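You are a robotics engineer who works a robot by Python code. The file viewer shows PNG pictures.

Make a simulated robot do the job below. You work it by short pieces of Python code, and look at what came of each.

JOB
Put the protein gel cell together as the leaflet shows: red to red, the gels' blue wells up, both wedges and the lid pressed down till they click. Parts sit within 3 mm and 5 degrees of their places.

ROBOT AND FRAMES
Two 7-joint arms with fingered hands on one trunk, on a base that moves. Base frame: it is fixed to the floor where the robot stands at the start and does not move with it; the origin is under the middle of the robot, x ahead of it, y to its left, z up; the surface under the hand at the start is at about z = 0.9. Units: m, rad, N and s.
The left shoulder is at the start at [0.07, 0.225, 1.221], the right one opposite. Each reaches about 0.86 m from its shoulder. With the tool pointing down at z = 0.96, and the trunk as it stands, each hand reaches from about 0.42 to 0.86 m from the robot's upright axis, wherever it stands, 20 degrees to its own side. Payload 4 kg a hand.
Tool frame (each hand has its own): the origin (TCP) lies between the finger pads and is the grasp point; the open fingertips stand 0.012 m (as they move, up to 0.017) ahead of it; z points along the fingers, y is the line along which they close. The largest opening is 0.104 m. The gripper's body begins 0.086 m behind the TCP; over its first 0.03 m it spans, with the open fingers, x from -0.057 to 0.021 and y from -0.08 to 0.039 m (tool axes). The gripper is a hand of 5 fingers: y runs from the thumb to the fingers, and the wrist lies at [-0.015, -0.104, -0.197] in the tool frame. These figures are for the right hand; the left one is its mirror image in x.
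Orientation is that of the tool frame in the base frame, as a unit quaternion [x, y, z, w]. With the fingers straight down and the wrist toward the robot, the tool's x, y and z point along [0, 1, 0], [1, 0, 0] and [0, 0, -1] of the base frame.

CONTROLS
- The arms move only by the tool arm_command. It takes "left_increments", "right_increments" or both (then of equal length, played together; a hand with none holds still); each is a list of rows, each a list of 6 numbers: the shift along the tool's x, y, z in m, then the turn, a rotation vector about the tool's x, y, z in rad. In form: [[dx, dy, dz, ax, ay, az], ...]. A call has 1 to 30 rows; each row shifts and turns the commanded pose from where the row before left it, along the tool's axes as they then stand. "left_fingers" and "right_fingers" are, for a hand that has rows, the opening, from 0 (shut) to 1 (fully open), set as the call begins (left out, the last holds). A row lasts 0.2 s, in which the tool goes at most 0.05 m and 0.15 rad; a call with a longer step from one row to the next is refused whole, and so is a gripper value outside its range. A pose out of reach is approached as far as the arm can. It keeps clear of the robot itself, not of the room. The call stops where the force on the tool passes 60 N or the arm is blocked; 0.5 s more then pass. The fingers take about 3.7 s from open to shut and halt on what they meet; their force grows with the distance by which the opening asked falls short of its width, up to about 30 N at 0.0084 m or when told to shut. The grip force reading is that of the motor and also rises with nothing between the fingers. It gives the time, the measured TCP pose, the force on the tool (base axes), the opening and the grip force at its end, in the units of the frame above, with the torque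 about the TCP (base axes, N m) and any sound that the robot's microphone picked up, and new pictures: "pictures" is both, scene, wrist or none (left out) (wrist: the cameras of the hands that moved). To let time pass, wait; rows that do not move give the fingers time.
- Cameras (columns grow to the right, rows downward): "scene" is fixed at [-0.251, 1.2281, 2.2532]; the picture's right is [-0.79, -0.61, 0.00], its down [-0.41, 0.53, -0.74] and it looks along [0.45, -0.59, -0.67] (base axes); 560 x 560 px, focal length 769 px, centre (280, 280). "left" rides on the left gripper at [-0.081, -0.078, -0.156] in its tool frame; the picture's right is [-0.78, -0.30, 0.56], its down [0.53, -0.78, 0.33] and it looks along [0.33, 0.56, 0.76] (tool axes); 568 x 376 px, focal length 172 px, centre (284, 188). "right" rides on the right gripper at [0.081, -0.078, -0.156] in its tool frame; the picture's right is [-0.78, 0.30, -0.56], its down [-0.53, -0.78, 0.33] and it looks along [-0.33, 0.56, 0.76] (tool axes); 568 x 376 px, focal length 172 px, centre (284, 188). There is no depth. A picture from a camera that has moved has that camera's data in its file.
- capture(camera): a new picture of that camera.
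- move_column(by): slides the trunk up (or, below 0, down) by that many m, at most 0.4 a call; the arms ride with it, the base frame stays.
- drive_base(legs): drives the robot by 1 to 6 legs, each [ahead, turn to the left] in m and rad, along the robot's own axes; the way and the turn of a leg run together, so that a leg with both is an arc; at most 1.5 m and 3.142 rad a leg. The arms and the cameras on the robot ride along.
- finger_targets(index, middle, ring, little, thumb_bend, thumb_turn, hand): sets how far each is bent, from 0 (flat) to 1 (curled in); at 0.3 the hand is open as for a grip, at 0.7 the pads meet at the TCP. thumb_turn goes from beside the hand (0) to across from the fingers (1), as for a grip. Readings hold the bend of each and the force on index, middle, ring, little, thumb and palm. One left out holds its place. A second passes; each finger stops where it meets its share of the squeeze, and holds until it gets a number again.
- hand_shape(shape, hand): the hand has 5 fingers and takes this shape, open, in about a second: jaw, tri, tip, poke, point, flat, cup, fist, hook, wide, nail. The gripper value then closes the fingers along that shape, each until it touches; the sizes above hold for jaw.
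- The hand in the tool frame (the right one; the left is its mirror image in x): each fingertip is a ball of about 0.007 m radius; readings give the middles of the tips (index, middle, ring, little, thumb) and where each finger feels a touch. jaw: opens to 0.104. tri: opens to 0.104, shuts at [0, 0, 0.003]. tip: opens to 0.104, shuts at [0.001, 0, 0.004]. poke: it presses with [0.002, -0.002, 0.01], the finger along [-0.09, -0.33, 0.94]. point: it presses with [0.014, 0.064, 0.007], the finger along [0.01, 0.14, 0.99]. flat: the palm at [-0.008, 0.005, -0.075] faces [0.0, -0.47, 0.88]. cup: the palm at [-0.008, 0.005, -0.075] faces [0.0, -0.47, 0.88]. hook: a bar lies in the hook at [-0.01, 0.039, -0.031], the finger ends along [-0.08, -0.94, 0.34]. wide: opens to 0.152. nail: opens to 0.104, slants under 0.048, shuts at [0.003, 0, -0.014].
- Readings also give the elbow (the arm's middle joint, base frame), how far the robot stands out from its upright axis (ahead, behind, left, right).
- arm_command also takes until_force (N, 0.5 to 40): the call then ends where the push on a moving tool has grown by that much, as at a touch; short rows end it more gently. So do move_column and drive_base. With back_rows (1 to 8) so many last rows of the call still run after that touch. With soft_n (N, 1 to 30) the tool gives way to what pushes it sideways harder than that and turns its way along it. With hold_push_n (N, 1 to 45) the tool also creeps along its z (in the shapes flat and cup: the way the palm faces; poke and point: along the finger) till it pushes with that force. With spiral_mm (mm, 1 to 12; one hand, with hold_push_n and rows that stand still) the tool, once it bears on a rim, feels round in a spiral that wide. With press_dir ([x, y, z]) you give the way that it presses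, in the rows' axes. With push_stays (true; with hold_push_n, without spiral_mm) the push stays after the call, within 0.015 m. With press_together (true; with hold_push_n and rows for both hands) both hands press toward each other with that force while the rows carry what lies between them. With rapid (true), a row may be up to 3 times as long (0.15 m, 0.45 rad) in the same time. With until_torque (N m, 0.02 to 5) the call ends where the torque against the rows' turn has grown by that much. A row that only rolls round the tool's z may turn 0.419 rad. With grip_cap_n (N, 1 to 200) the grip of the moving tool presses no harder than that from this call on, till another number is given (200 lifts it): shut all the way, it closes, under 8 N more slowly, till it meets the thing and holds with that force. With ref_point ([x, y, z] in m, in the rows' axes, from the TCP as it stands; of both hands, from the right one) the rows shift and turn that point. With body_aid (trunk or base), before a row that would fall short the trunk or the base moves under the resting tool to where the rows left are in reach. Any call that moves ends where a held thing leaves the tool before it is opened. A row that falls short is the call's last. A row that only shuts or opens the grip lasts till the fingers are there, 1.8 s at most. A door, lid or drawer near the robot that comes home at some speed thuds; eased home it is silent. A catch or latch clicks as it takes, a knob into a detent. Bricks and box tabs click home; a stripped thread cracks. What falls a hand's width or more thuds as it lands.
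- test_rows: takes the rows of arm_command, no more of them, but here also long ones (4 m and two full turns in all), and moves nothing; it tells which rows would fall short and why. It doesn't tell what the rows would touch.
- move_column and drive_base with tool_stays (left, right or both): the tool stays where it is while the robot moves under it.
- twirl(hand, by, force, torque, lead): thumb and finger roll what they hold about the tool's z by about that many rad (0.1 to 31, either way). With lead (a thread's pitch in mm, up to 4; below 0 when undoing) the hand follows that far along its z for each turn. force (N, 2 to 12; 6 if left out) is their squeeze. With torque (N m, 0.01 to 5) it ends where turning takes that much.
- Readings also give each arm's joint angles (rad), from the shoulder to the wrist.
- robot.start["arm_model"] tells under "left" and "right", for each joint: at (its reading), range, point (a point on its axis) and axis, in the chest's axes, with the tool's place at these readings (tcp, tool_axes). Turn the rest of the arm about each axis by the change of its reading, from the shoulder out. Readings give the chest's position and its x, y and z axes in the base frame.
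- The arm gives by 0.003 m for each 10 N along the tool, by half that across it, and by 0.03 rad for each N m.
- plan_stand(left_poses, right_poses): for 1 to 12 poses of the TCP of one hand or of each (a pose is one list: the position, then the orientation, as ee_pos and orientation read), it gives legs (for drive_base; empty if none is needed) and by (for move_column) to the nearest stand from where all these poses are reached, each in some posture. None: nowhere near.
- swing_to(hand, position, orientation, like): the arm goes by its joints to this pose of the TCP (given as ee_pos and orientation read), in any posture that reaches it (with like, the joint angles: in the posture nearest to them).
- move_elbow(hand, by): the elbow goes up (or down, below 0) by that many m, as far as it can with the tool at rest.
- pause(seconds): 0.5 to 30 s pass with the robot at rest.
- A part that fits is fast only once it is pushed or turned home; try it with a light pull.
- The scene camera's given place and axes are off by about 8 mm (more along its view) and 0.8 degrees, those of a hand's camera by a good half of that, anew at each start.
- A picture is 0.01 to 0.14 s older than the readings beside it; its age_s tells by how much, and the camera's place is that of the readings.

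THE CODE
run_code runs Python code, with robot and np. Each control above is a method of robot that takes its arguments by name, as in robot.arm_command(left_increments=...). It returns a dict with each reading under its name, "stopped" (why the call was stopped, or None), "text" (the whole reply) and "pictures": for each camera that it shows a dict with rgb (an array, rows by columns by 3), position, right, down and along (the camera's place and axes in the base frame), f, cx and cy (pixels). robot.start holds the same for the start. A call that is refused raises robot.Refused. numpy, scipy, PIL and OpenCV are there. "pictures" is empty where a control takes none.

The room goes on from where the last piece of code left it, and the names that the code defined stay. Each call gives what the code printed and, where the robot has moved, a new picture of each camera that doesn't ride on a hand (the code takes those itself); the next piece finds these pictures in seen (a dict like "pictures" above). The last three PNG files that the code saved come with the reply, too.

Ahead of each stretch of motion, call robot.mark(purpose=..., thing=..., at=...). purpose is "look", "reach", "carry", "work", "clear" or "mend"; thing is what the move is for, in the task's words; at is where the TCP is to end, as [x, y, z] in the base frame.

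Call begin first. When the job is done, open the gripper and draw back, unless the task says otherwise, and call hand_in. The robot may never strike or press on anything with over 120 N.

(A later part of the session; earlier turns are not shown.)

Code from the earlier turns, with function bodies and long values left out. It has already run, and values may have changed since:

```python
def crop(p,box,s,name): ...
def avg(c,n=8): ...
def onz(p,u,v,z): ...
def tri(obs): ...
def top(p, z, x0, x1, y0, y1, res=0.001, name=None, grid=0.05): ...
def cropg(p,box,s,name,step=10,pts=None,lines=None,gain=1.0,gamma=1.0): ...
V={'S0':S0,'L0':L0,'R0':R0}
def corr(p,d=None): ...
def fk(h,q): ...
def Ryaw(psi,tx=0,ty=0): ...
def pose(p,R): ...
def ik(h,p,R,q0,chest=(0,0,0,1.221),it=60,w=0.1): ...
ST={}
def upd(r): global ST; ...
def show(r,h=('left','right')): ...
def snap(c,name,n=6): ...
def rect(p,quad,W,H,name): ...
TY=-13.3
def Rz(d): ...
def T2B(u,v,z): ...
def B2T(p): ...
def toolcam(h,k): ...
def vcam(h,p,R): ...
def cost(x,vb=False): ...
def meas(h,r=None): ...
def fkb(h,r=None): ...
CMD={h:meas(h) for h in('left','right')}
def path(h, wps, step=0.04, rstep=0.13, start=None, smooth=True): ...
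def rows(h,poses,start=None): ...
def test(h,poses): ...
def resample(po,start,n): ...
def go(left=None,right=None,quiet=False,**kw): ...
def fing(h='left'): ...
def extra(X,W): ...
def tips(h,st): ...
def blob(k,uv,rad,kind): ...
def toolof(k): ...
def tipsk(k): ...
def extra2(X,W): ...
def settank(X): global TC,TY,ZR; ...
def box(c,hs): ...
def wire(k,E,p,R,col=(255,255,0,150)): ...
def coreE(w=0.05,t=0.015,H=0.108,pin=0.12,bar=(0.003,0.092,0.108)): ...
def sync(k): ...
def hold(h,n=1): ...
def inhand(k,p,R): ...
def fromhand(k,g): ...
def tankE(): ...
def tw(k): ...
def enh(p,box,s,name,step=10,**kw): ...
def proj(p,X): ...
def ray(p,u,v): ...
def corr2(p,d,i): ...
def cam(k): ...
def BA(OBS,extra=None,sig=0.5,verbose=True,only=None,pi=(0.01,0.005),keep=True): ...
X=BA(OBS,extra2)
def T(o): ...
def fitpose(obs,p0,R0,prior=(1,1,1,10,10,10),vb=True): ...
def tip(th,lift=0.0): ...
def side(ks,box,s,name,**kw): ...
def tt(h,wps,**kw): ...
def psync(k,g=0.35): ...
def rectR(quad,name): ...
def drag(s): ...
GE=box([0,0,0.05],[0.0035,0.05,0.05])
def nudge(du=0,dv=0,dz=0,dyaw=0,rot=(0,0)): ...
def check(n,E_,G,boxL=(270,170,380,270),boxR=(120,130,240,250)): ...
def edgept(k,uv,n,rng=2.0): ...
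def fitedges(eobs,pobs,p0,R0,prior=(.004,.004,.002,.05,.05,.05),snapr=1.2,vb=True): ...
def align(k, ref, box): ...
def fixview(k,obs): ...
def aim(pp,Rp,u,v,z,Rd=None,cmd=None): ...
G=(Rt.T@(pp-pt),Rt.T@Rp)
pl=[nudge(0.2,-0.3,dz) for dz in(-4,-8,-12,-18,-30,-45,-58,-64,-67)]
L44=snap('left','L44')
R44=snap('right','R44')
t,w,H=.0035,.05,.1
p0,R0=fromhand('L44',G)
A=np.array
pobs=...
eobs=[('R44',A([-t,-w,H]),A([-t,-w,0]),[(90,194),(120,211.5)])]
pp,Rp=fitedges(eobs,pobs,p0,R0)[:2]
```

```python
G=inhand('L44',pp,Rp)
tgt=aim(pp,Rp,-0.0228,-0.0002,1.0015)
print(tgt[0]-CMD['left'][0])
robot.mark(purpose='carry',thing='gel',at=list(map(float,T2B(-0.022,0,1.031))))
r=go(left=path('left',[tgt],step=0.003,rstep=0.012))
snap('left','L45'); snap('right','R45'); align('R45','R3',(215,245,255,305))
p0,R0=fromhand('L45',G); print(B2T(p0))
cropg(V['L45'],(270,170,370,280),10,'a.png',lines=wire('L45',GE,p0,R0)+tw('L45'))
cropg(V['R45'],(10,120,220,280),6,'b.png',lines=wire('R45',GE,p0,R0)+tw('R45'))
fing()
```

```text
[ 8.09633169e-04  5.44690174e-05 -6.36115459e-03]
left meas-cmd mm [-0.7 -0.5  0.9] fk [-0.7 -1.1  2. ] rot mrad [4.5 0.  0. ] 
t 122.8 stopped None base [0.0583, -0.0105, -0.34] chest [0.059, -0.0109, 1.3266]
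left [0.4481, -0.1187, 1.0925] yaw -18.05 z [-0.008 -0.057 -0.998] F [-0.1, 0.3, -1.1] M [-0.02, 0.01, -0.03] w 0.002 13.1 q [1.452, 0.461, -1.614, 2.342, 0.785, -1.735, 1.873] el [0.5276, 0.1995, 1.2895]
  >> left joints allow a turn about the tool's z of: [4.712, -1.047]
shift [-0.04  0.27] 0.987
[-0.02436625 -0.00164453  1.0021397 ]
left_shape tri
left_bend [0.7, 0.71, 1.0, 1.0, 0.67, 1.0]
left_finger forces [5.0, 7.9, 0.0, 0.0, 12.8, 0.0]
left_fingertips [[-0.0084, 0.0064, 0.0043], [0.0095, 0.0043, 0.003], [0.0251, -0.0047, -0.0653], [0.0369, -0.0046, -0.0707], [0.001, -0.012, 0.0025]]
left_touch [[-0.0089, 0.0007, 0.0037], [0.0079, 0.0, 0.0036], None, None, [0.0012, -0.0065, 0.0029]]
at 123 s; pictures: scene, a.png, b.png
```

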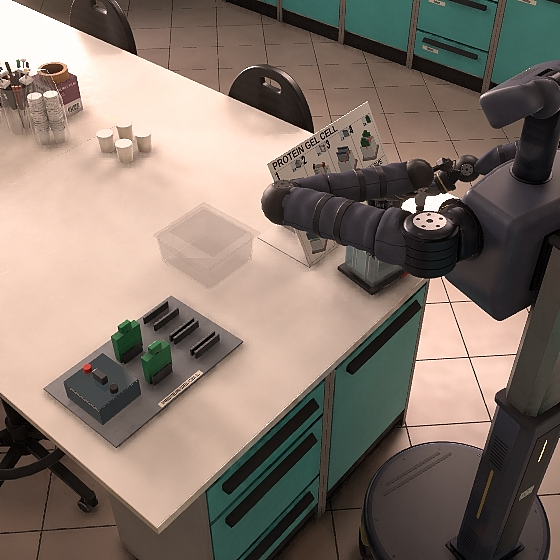

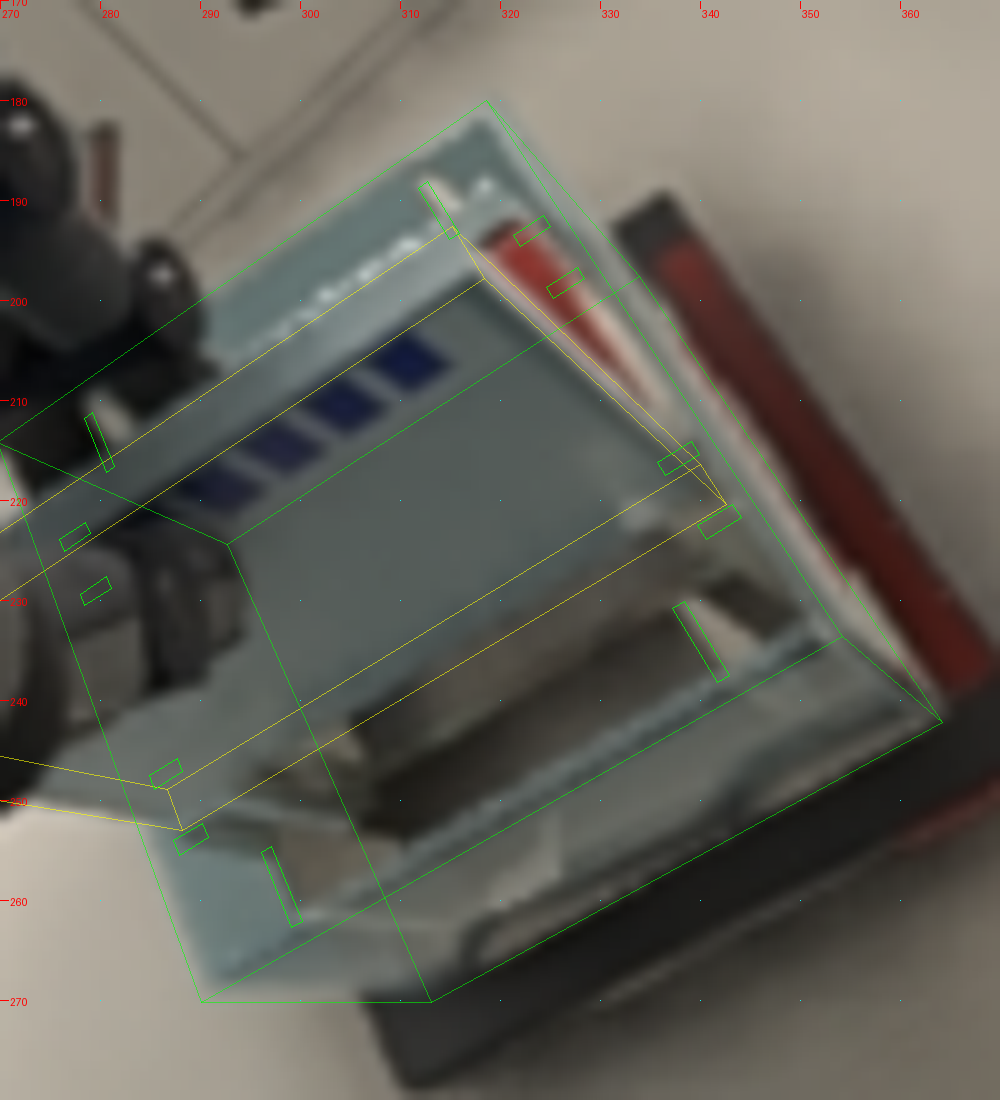

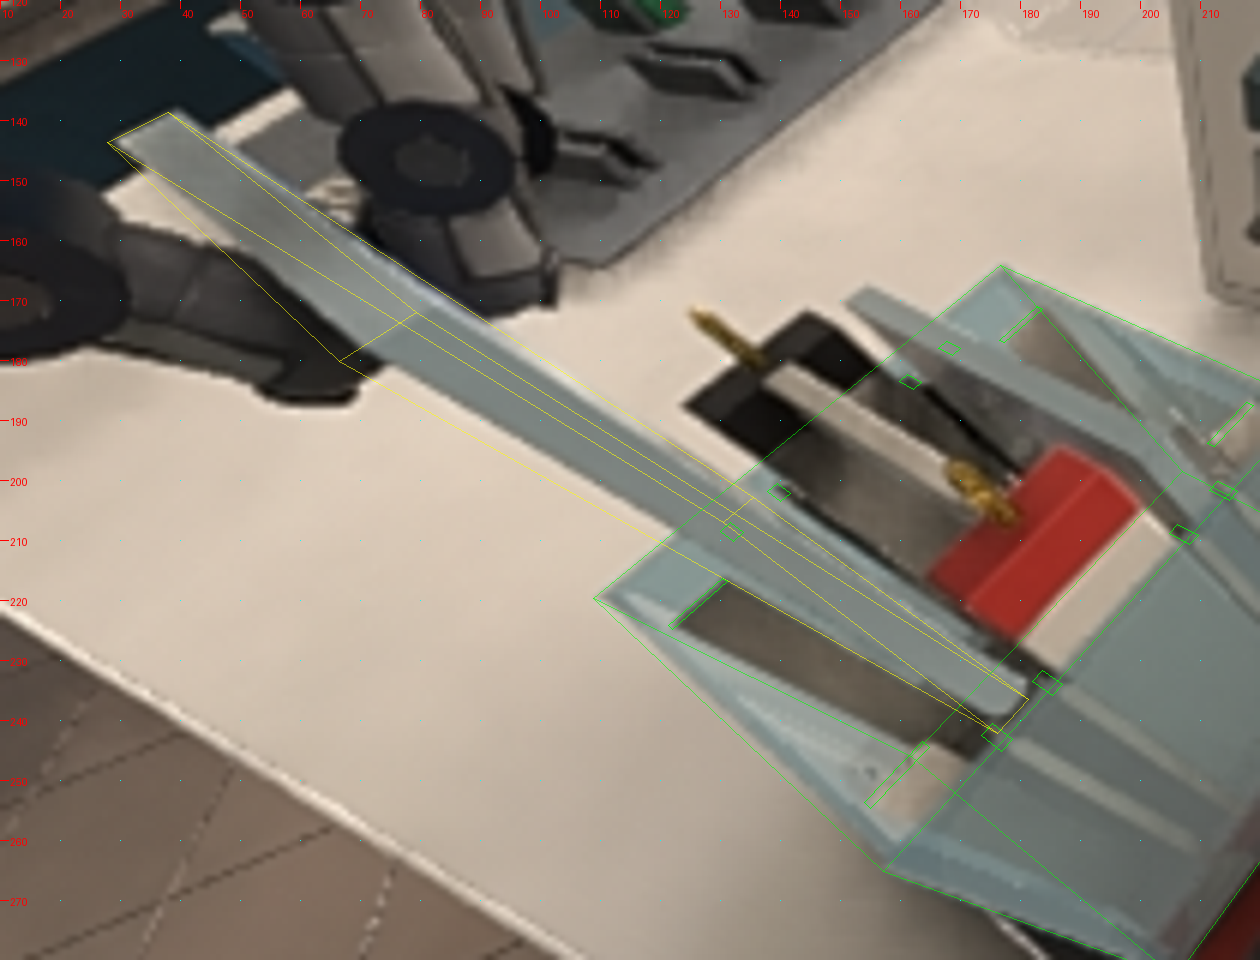

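```python
cropg(V['L45'],(270,170,370,280),10,'a.png',gamma=0.8)
cropg(V['R45'],(20,125,110,200),12,'b.png')
cropg(V['R45'],(120,195,200,260),13,'c.png',lines=wire('R45',GE,T2B(-0.0229,0,1.002),Rz(TY))+tw('R45'))
```

```text
at 123 s; pictures: a.png, b.png, c.png
```

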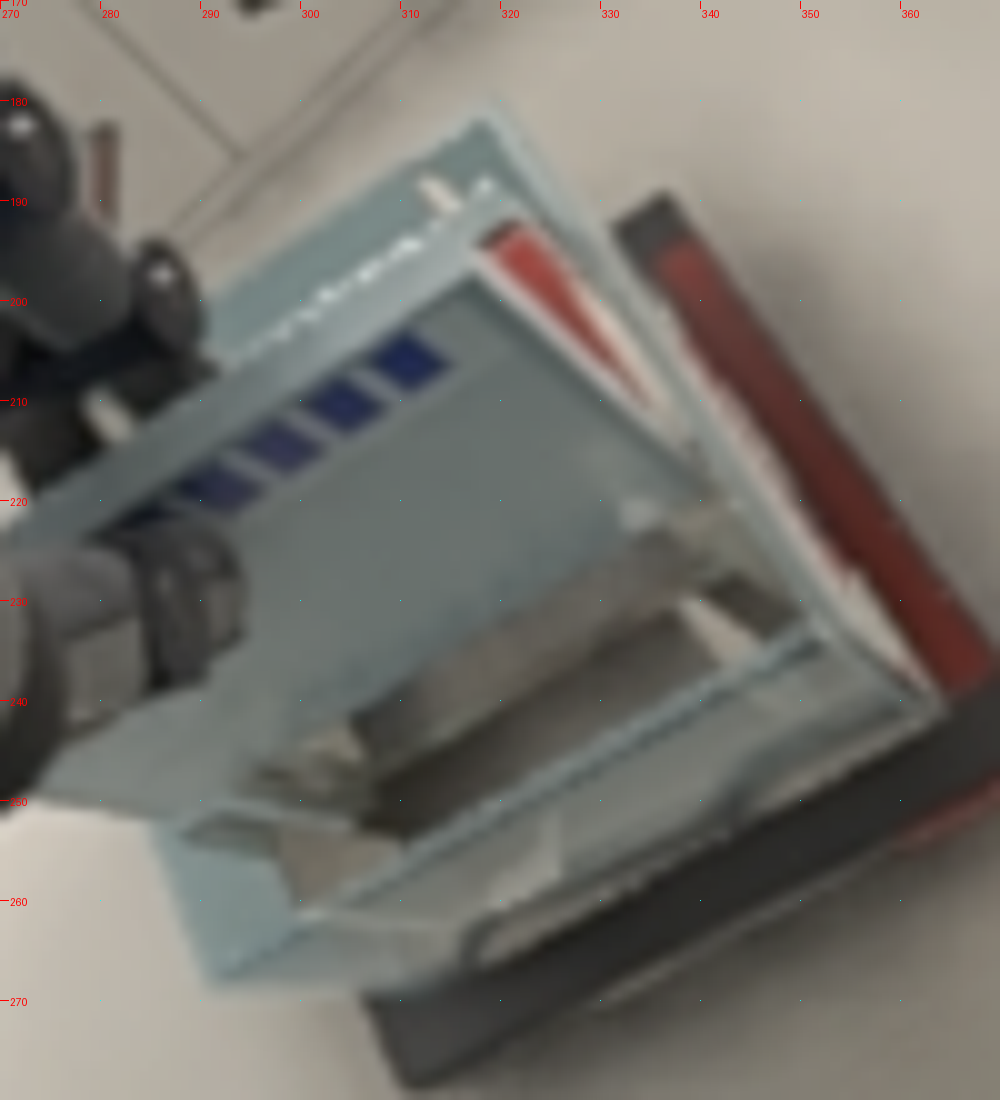

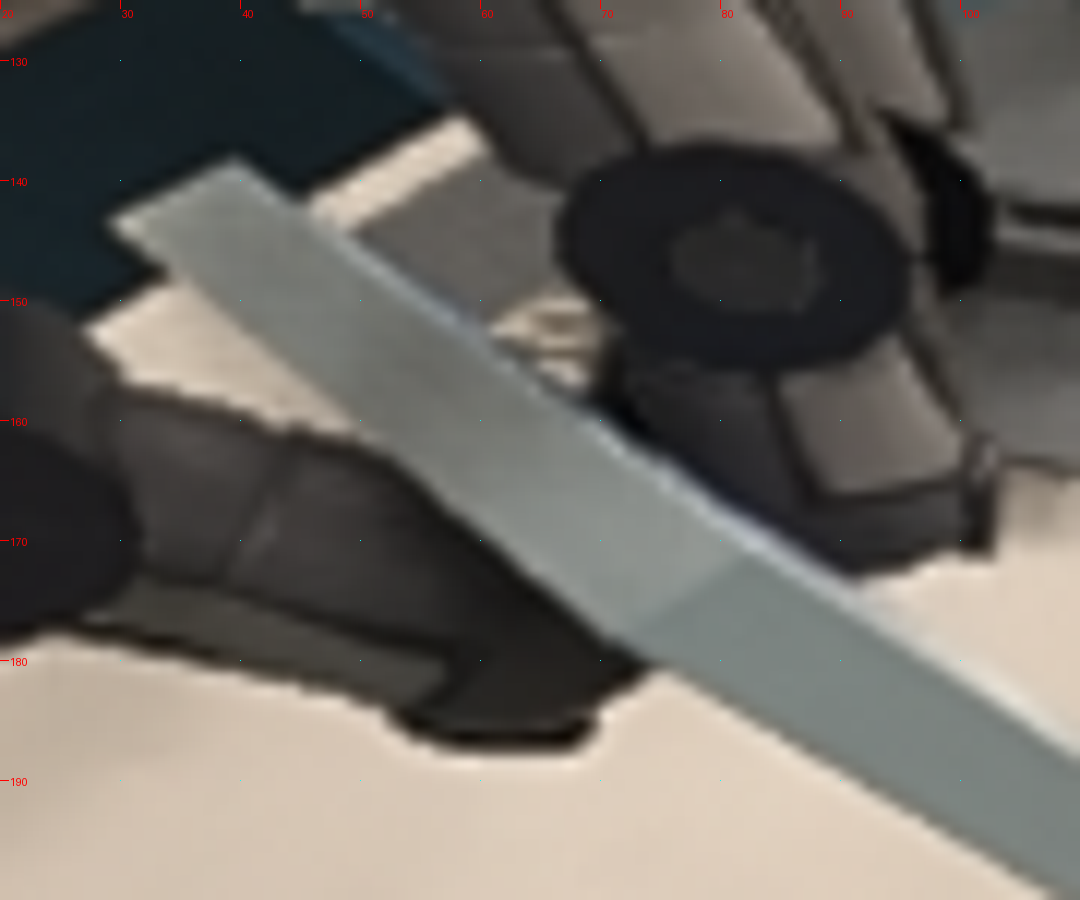

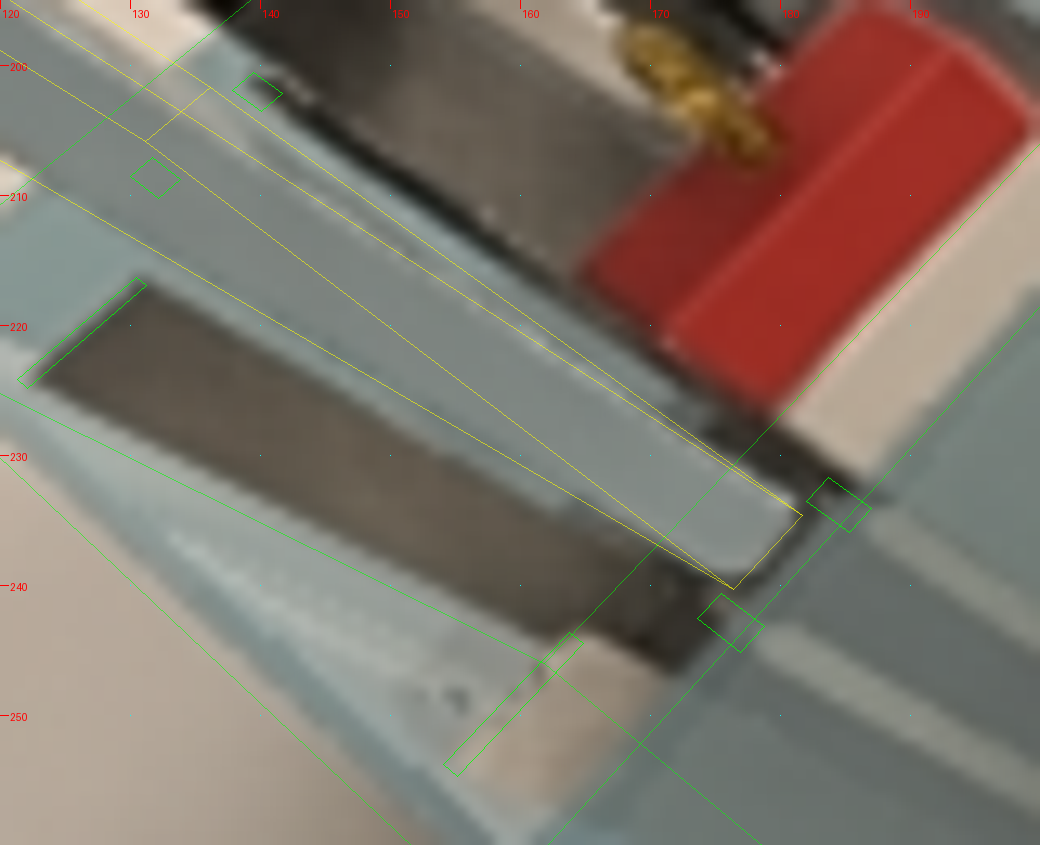

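```python
fixview('L45',[(X['rimFR'],(319,179.7)),(X['rimNL'],(291,269.7)),(X['baseFR'],(336.2,188.3))])
pobs=[('R45',A([-t,-w,H]),(71.5,178.7)),('R45',A([t,-w,H]),(83,170.8)),('R45',A([-t,w,H]),(28.5,143.3)),('R45',A([t,w,H]),(39.3,138)),('R45',A([-t,-w,0]),(176.3,239.6)),('R45',A([t,-w,0]),(181.6,234.2))]
eobs=[('L45',A([-t,w,H]),A([-t,w,0]),[(275,250.3),(284,252)])]
pp,Rp=fitedges(eobs,pobs,p0,R0)[:2]
for s in (-1,1): print(B2T(pp+Rp@A([0,s*w,0])))
print(B2T(fromhand('L45',G)[0]))
cropg(V['L45'],(270,220,320,280),18,'a.png',lines=wire('L45',GE,pp,Rp)+tw('L45'))
```

```text
L45 [-0.0005  0.0008  0.0001 -0.0008 -0.0001  0.0007] [-0.  -0.2 -0.4 -0.2  0.3  1. ]
tank frame [-22.8, 1.6, 1001.3] rot [ 0.81 -0.25  0.37] sd [0.4 0.6 0.2] [0.16 0.22 0.18] res [-0.2, -0.2, -0.4, 0.0, 0.2, 0.0, 0.4, -0.3, -0.3, 0.0, 0.3, 0.2, 0.2, 0.0]
[-0.02251801 -0.04841103  1.00063616]
[-0.02316139  0.05157703  1.00204118]
[-0.02436625 -0.00164453  1.0021397 ]
at 123 s; pictures: a.png
```

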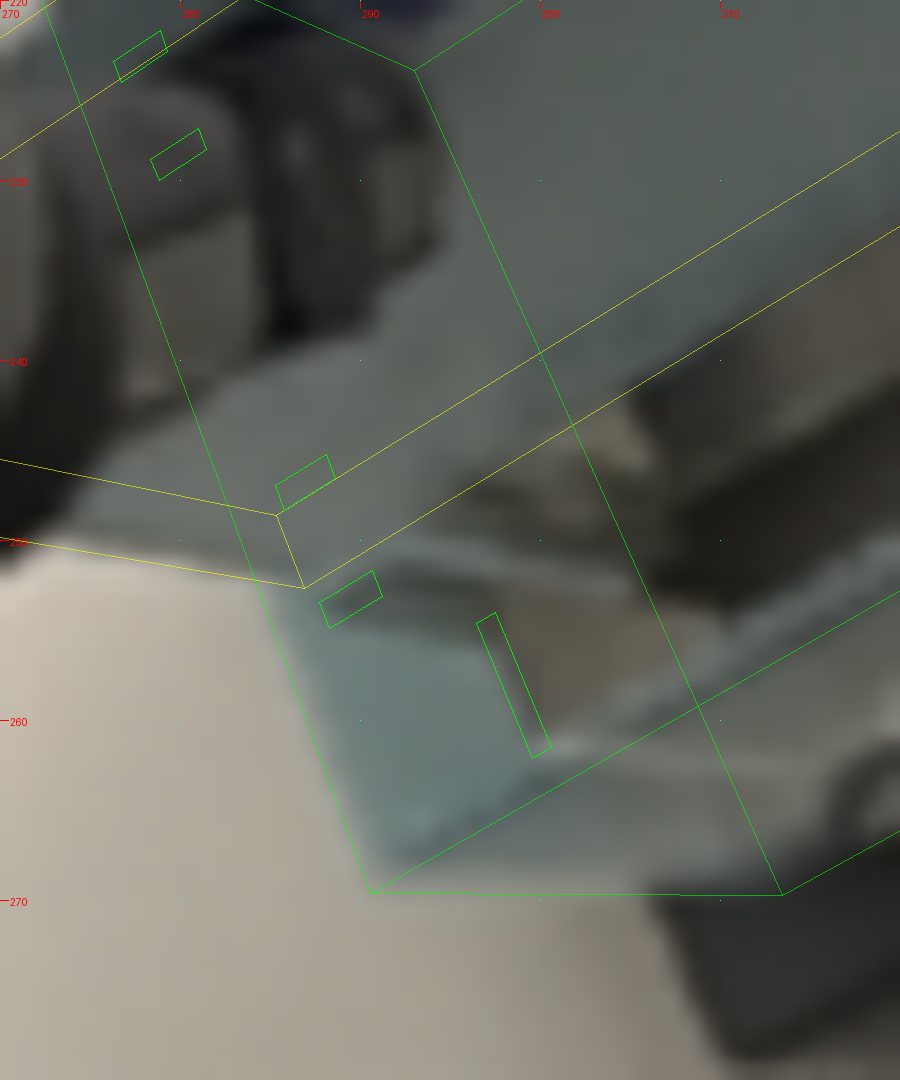

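```python
G=inhand('L45',pp,Rp)
r=go(left=path('left',[nudge(0,-0.7,-3),nudge(0,-0.7,-10)],step=0.0025),until_force=2.5)
snap('left','L46'); snap('right','R46'); align('R46','R3',(215,245,255,305))
cropg(V['L46'],(270,170,370,280),10,'a.png',gamma=0.8)
cropg(V['R46'],(20,130,220,280),6,'b.png',lines=wire('R46',GE,T2B(-0.0229,0,0.9915),Rz(TY))+tw('R46'))
fing()
```

```text
left meas-cmd mm [2.  0.2 0.7] fk [ 1.4 -1.   2.1] rot mrad [ 4.4 -0.  -1.6] 
t 124.1 stopped None base [0.0583, -0.0105, -0.34] chest [0.0591, -0.0107, 1.3266]
left [0.4506, -0.1186, 1.0823] yaw -18.15 z [-0.008 -0.057 -0.998] F [0.7, -0.1, -0.3] M [0.01, 0.02, -0.02] w 0.0023 13.1 q [1.433, 0.464, -1.634, 2.332, 0.752, -1.719, 1.869] el [0.5314, 0.2008, 1.2823]
  >> left joints allow a turn about the tool's z of: [4.712, -1.047]
shift [0.03 0.31] 0.985
left_shape tri
left_bend [0.7, 0.71, 1.0, 1.0, 0.67, 1.0]
left_finger forces [4.6, 8.0, 0.1, 0.0, 12.6, 0.0]
left_fingertips [[-0.0084, 0.0064, 0.0043], [0.0088, 0.0056, 0.0037], [0.0251, -0.0047, -0.0653], [0.0369, -0.0046, -0.0707], [0.0012, -0.0108, 0.0029]]
left_touch [[-0.0087, 0.0018, 0.0037], [0.0078, -0.0002, 0.0025], None, None, [0.0014, -0.0061, 0.0029]]
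at 124 s; pictures: scene, a.png, b.png
```

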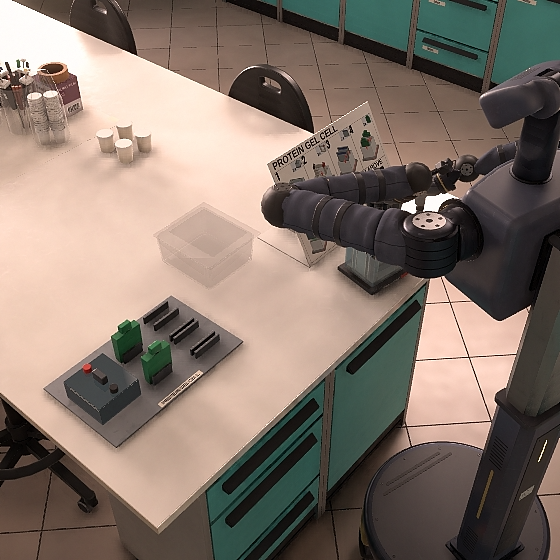

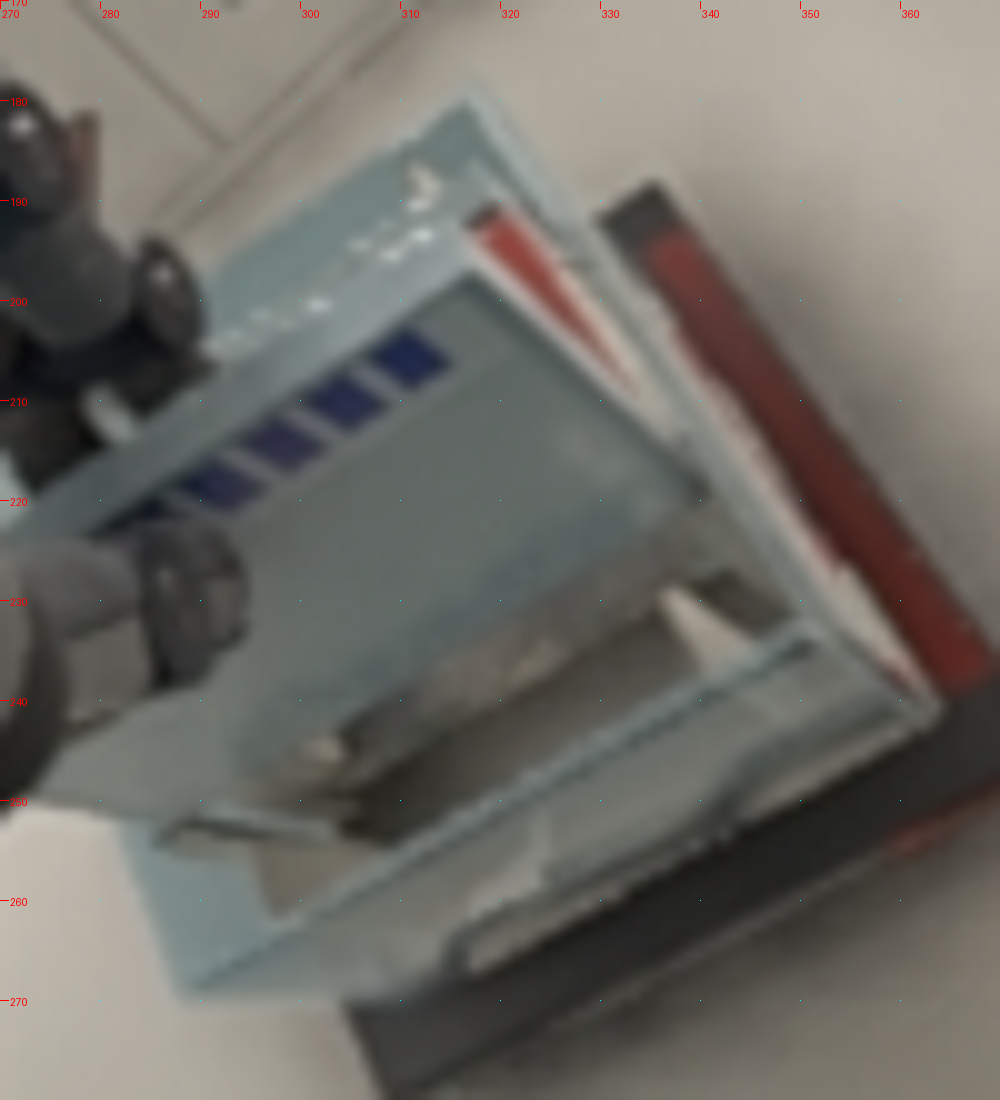

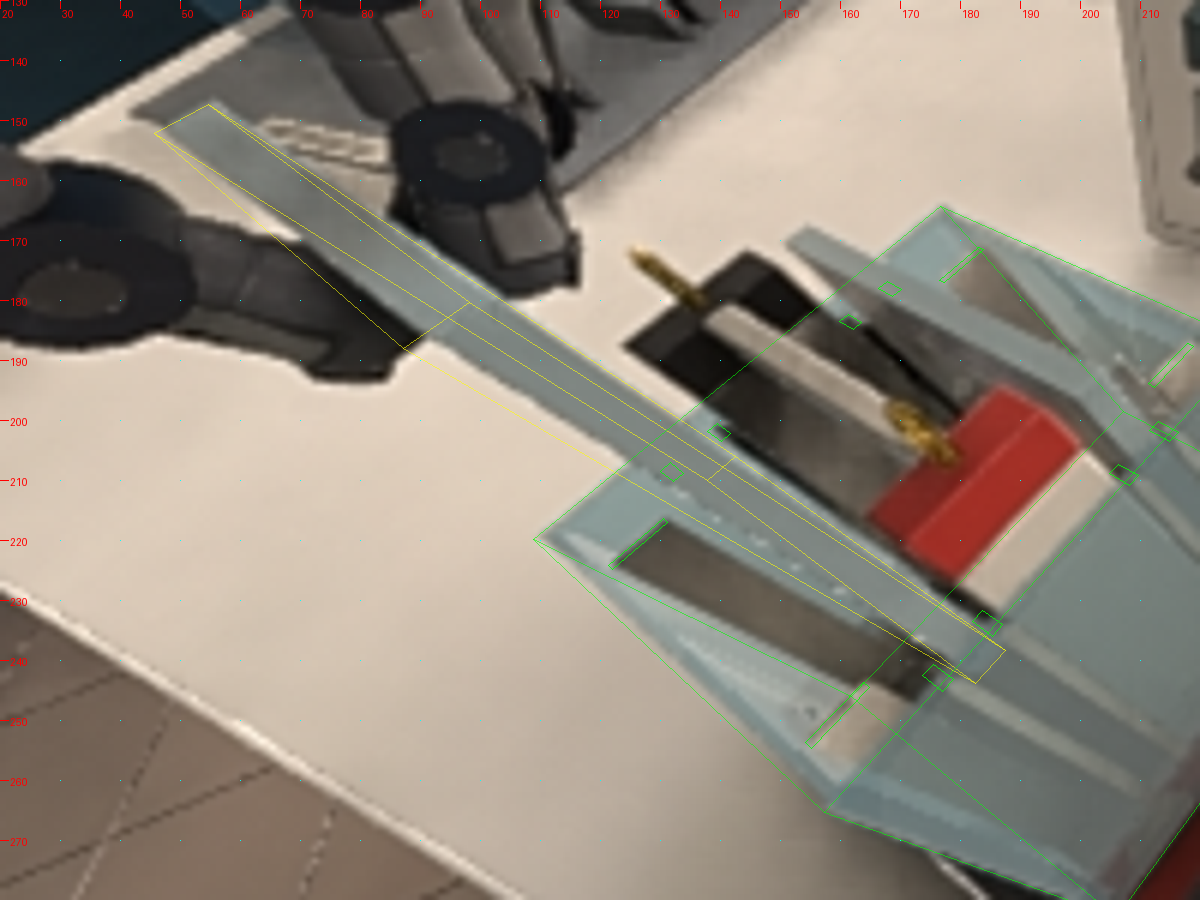

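```python
dz=(1.0315-CMD['left'][0][2])*1000
r=go(left=path('left',[nudge(-1.0,0,-8),nudge(-1.2,0,dz,rot=(0,0))],step=0.005),until_force=3)
snap('left','L47'); snap('right','R47'); align('R47','R3',(215,245,255,305))
zb=ST['left']['pos'][2]-0.091 if 'left' in ST and isinstance(ST['left'],dict) and 'pos' in ST['left'] else 0.941
cropg(V['L47'],(240,160,370,290),8,'a.png',gamma=0.8)
cropg(V['R47'],(80,140,250,290),7,'b.png',lines=wire('R47',GE,T2B(-0.0229,0,zb),Rz(TY))+tw('R47'))
fing()
```

```text
left meas-cmd mm [1.3 0.7 1.2] fk [ 0.9 -0.2  2.2] rot mrad [ 4.4 -0.  -1.6] 
t 126.7 stopped None base [0.0583, -0.0105, -0.34] chest [0.0596, -0.0107, 1.3283]
left [0.4487, -0.1179, 1.0327] yaw -18.15 z [-0.008 -0.057 -0.998] F [1.3, 0.3, -0.1] M [0.01, 0.01, -0.02] w 0.0021 12.7 q [1.342, 0.461, -1.745, 2.293, 0.593, -1.665, 1.899] el [0.5214, 0.1991, 1.2561]
  >> left joints allow a turn about the tool's z of: [1.396, -1.047]
shift [0.   0.31] 0.985
left_shape tri
left_bend [0.7, 0.71, 1.0, 1.0, 0.67, 1.0]
left_finger forces [5.1, 8.6, 0.1, 0.1, 12.0, 0.0]
left_fingertips [[-0.0084, 0.0064, 0.0043], [0.0088, 0.0056, 0.0037], [0.0251, -0.0047, -0.0653], [0.0369, -0.0046, -0.0707], [0.0012, -0.0108, 0.0029]]
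left_touch [[-0.0093, 0.0012, 0.0039], [0.0073, 0.0002, 0.0038], None, None, [0.0007, -0.0063, 0.0021]]
at 127 s; pictures: scene, a.png, b.png
```

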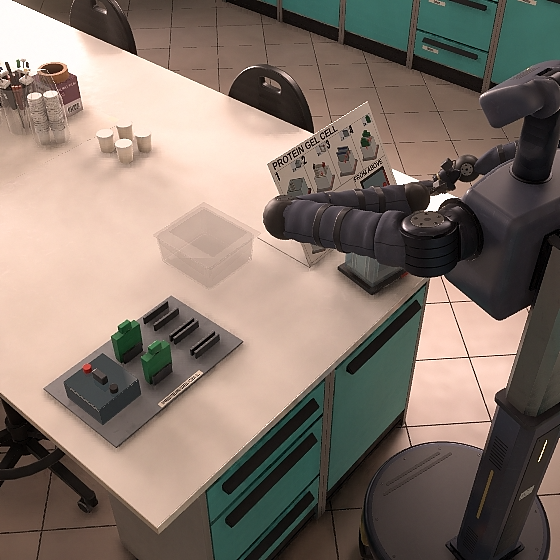

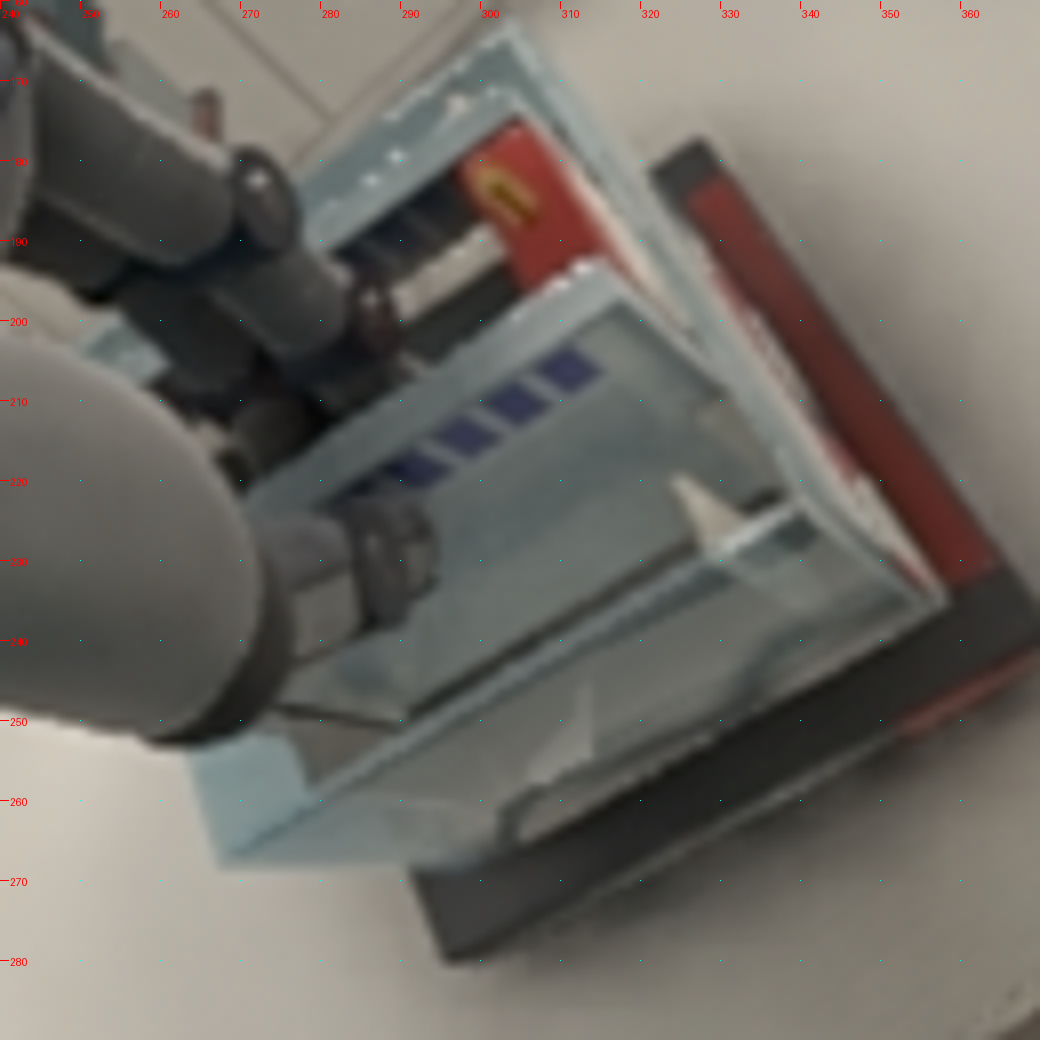

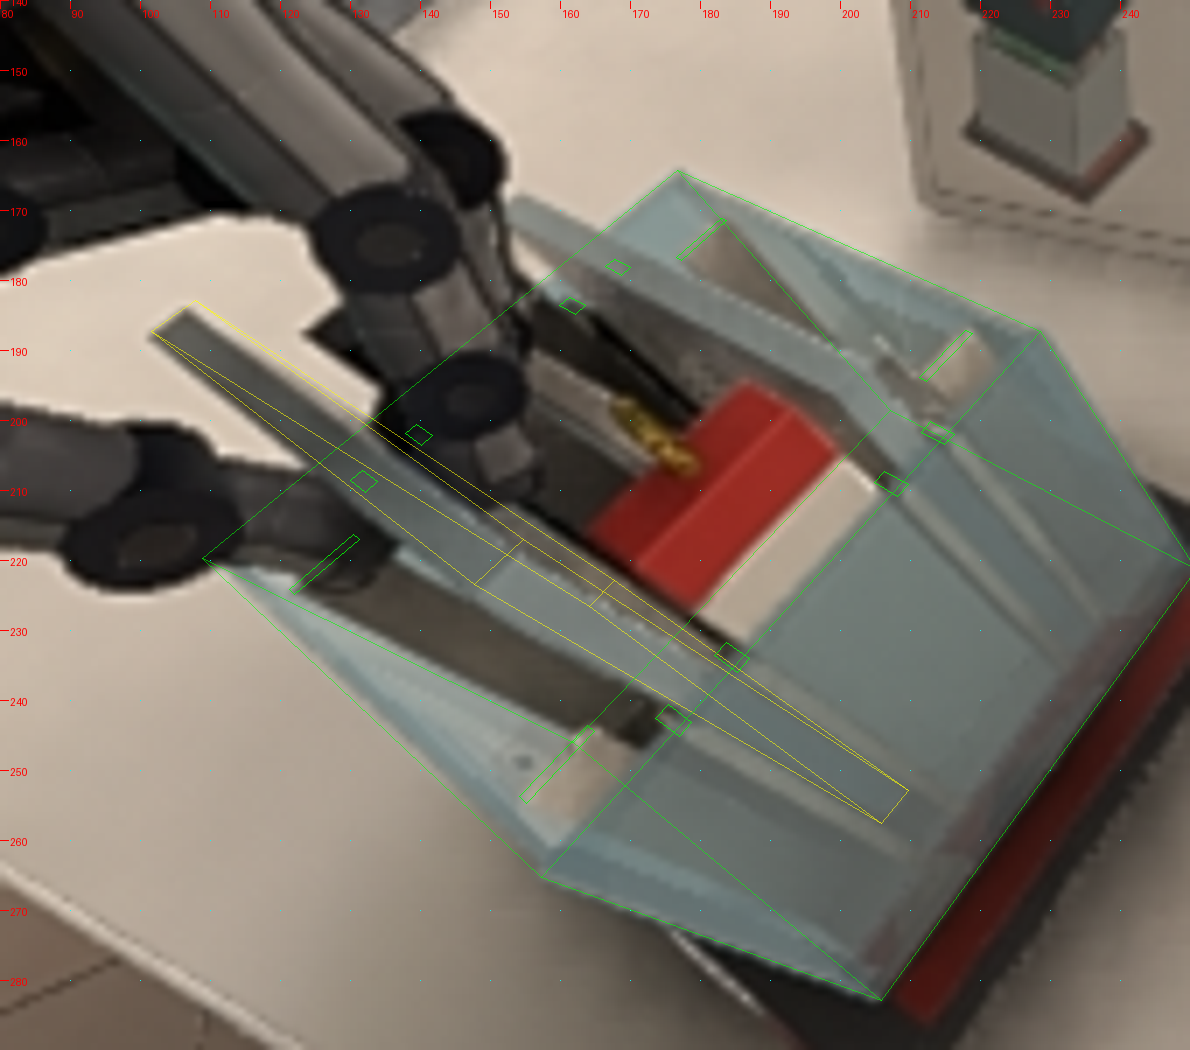

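```python
for k in V:
    if k[0]=='L':
        try:
            c=cam(k)
            a=proj(c,A([0.68,0.49,0.99])); b=proj(c,A([0.775,0.485,0.99])); l=proj(c,A([0.745,0.59,0.96]))
            print(k,np.round(c['position'],3),np.round(a),np.round(b),np.round(l))
        except Exception as e: print(k,e)
```

```text
L0 [0.25  0.302 1.391] [270. 160.] [265. 142.] [252. 167.]
L1 [0.396 0.19  1.501] [268. 256.] [257. 236.] [249. 261.]
L2 [0.611 0.25  1.309] [271. 288.] [259. 244.] [242. 277.]
L3 [0.704 0.268 1.204] [251. 359.] [239. 279.] [215. 320.]
L4 [0.704 0.268 1.169] [228. 370.] [221. 279.] [197. 323.]
L5 [0.703 0.268 1.273] [281. 338.] [267. 275.] [243. 309.]
L6 [ 0.567 -0.058  1.284] [1643. -305.] [127937. -30401.] [-61079.  20494.]
L7 [0.598 0.228 1.141] [-126.  351.] [-23. 225.] [-147.  308.]
L7b [0.597 0.228 1.141] [-123.  351.] [-21. 226.] [-144.  308.]
L8 [0.598 0.2   1.094] [-457.  426.] [-180.  222.] [-375.  344.]
L9 [0.562 0.208 1.127] [-264.  303.] [-111.  180.] [-285.  268.]
L10 [0.561 0.179 1.099] [-366.  328.] [-163.  187.] [-327.  285.]
L11 [0.56  0.178 1.098] [-370.  326.] [-165.  185.] [-330.  284.]
L12 [0.542 0.038 1.085] [191. 288.] [191. 247.] [194. 274.]
L13 [0.535 0.01  0.987] [273. 265.] [264. 232.] [279. 252.]
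L14 [ 0.533 -0.031  1.01 ] [281. 266.] [272. 236.] [285. 253.]
L15 [0.746 0.092 1.195] [248. 115.] [277.  85.] [262.  89.]
L16 [0.746 0.093 1.155] [234. 106.] [265.  72.] [251.  79.]
L17 [0.697 0.065 1.165] [210. 142.] [232. 109.] [219. 120.]
L18 [ 0.433 -0.02   1.172] [123. 305.] [128. 265.] [121. 299.]
L19 [ 0.374 -0.184  1.269] [141. 308.] [143. 278.] [137. 303.]
L20 [ 0.374 -0.181  1.239] [126. 310.] [130. 278.] [124. 304.]
L21 [ 0.373 -0.182  1.179] [ 98. 315.] [105. 280.] [100. 308.]
L22 [ 0.374 -0.183  1.178] [ 97. 315.] [105. 280.] [100. 308.]
L23 [0.79  0.07  1.184] [148. 626.] [152. 466.] [137. 507.]
L24 [0.792 0.074 1.162] [120. 675.] [132. 485.] [118. 528.]
L25 [0.772 0.063 1.161] [118. 576.] [131. 434.] [118. 471.]
L26 [0.8   0.067 1.156] [ 91. 744.] [115. 517.] [100. 561.]
L27 [0.781 0.058 1.156] [103. 610.] [122. 451.] [109. 488.]
L28 [0.762 0.053 1.155] [109. 532.] [126. 407.] [114. 440.]
L29 [0.74  0.039 1.157] [112. 459.] [128. 363.] [118. 393.]
L30 [0.629 0.275 1.195] [238. 292.] [230. 232.] [209. 274.]
L31 [0.627 0.274 1.157] [216. 296.] [211. 229.] [191. 275.]
L32 [0.627 0.274 1.186] [232. 292.] [225. 231.] [205. 273.]
L33 [ 0.398 -0.192  1.261] [136. 317.] [139. 285.] [133. 310.]
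L34 [ 0.391 -0.186  1.255] [134. 316.] [137. 285.] [131. 310.]
L35 [ 0.389 -0.181  1.236] [118. 335.] [122. 300.] [116. 328.]
L36 [ 0.391 -0.181  1.191] [ 95. 341.] [102. 303.] [ 97. 333.]
L38 [0.557 0.277 1.158] [212. 245.] [209. 195.] [191. 240.]
L39 [0.556 0.276 1.156] [211. 243.] [209. 193.] [191. 237.]
L40 [0.554 0.279 1.185] [227. 243.] [222. 197.] [204. 238.]
L41 [ 0.341 -0.169  1.261] [136. 312.] [137. 282.] [132. 309.]
L42 [ 0.347 -0.164  1.263] [117. 330.] [119. 296.] [112. 326.]
L43 [ 0.348 -0.163  1.253] [113. 331.] [116. 297.] [109. 327.]
L44 [ 0.347 -0.162  1.262] [117. 329.] [120. 296.] [113. 325.]
L45 [ 0.346 -0.163  1.256] [113. 324.] [117. 291.] [109. 320.]
L46 [ 0.348 -0.164  1.246] [108. 325.] [112. 291.] [105. 321.]
L47 [ 0.346 -0.164  1.196] [ 82. 330.] [ 90. 293.] [ 83. 325.]
at 127 s; pictures: none, as the robot has not moved
```

```python
cropg(V['L30'],(150,190,300,340),7,'a.png',gamma=0.7)
cropg(V['L40'],(150,160,300,310),7,'b.png',gamma=0.7)
cropg(V['S0'],(50,300,200,440),7,'c.png',gamma=0.7)
```

```text
at 127 s; pictures: a.png, b.png, c.png
```

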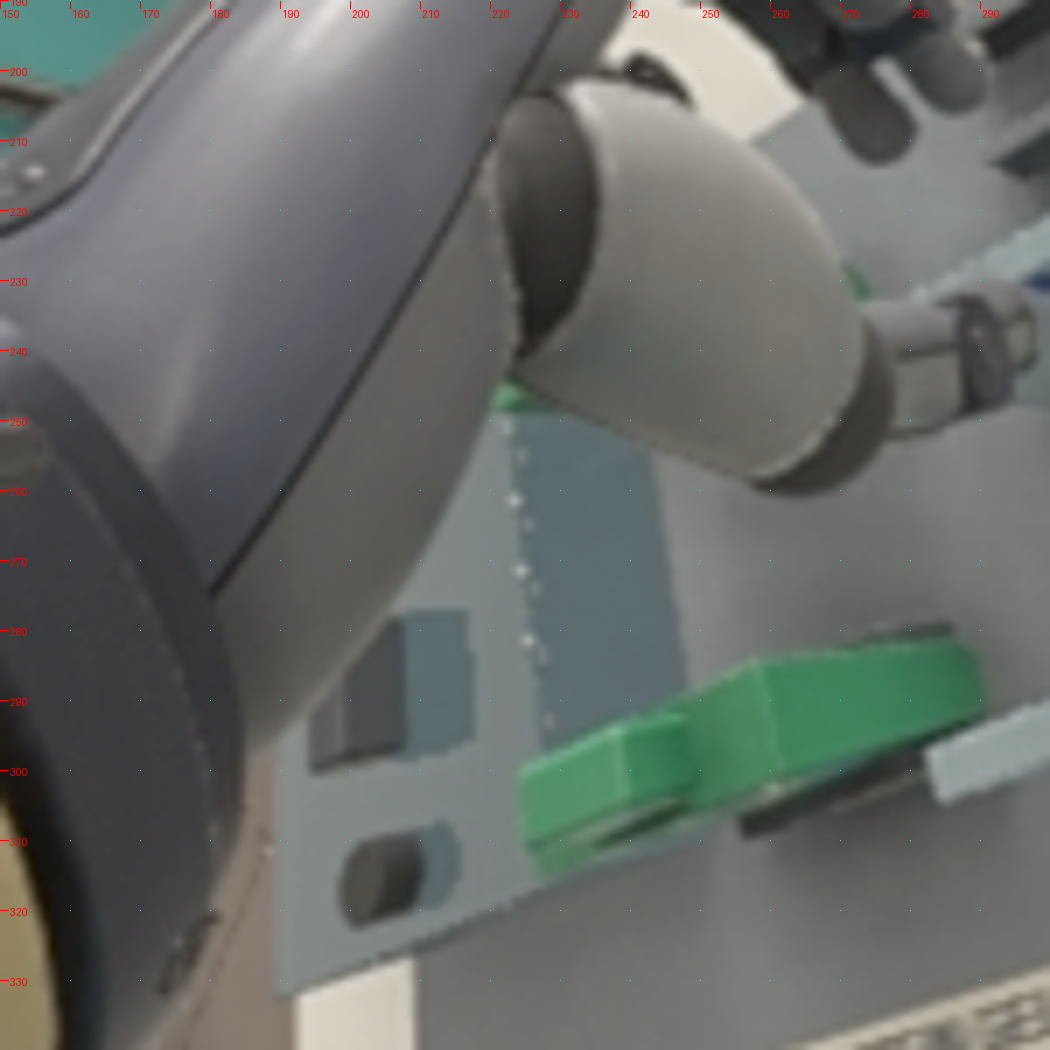

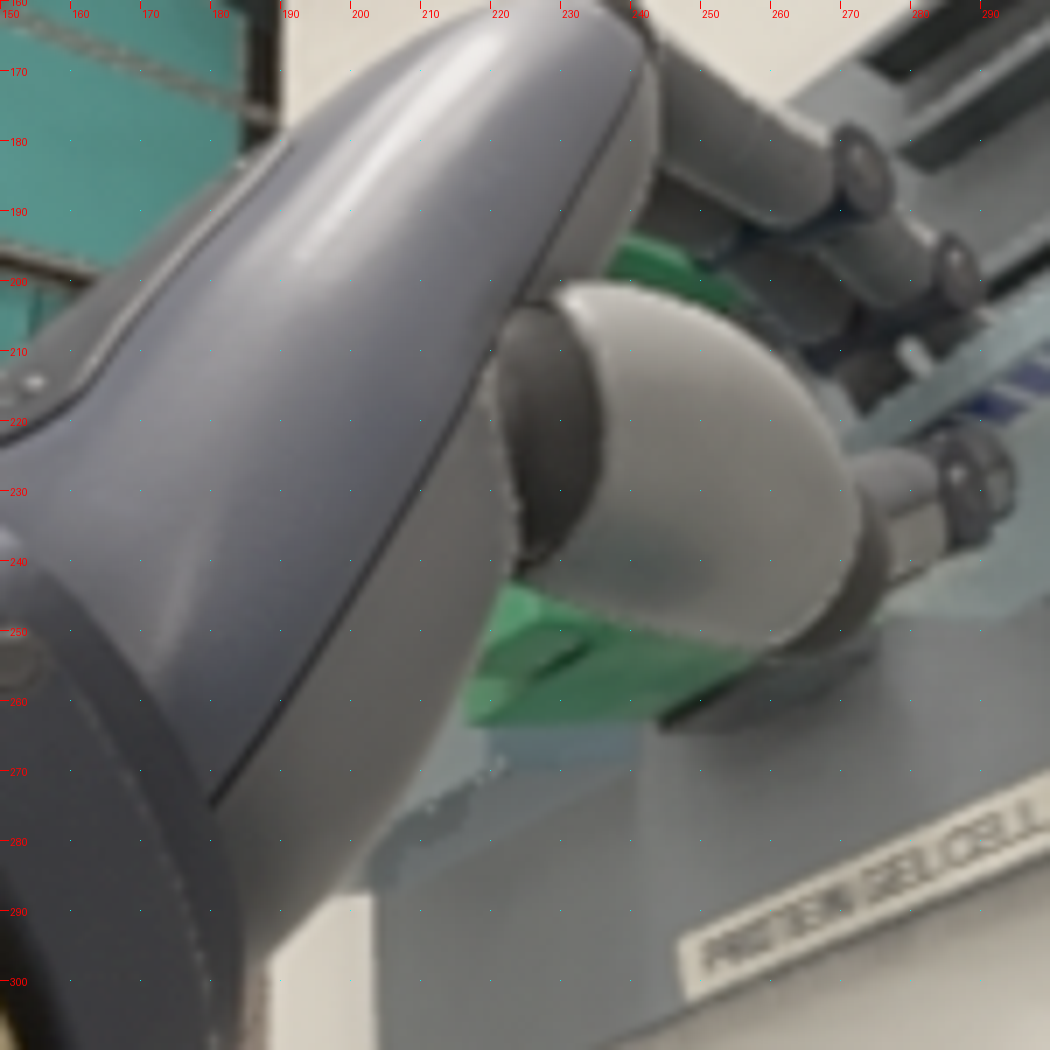

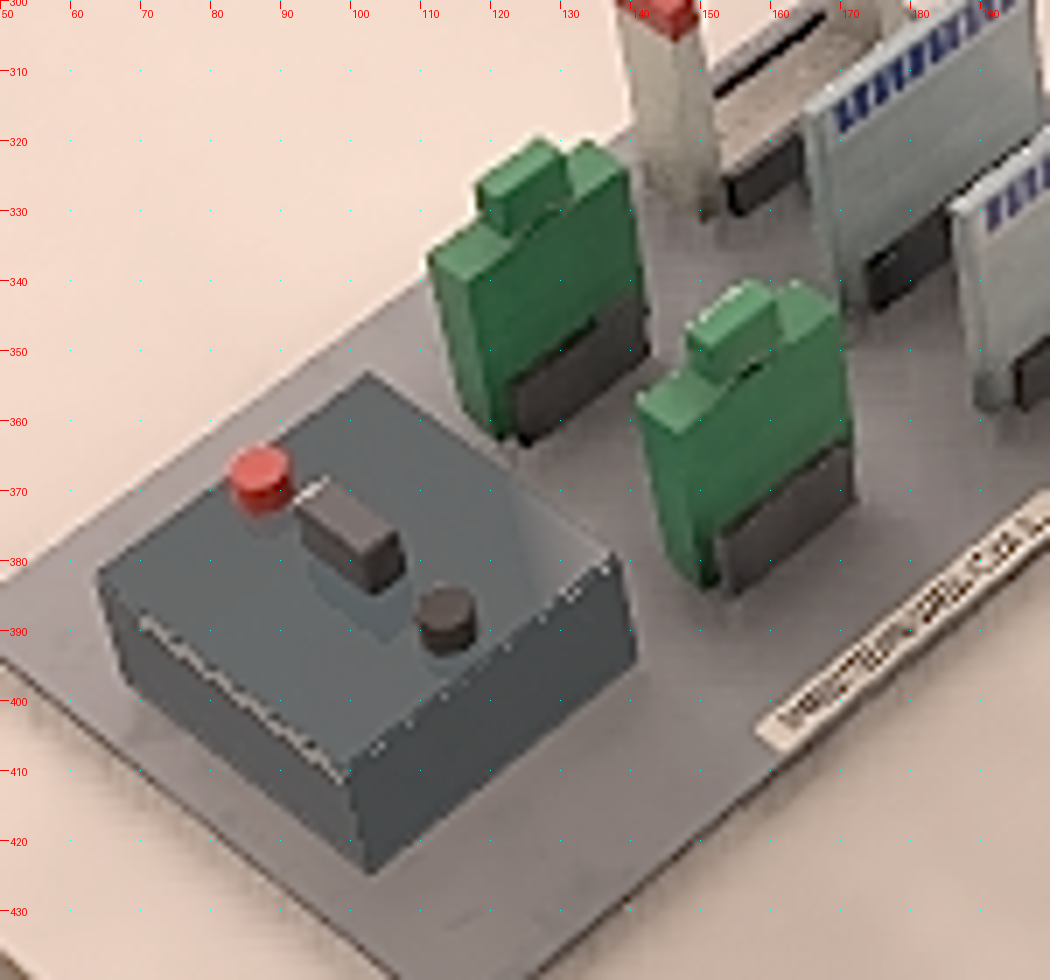

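```python
cropg(V['L16'],(190,30,320,160),8,'a.png',gamma=0.7)
cropg(V['L17'],(160,70,290,200),8,'b.png',gamma=0.7)
cropg(V['L3'],(160,226,310,376),7,'c.png',gamma=0.7)
```

```text
at 127 s; pictures: a.png, b.png, c.png
```

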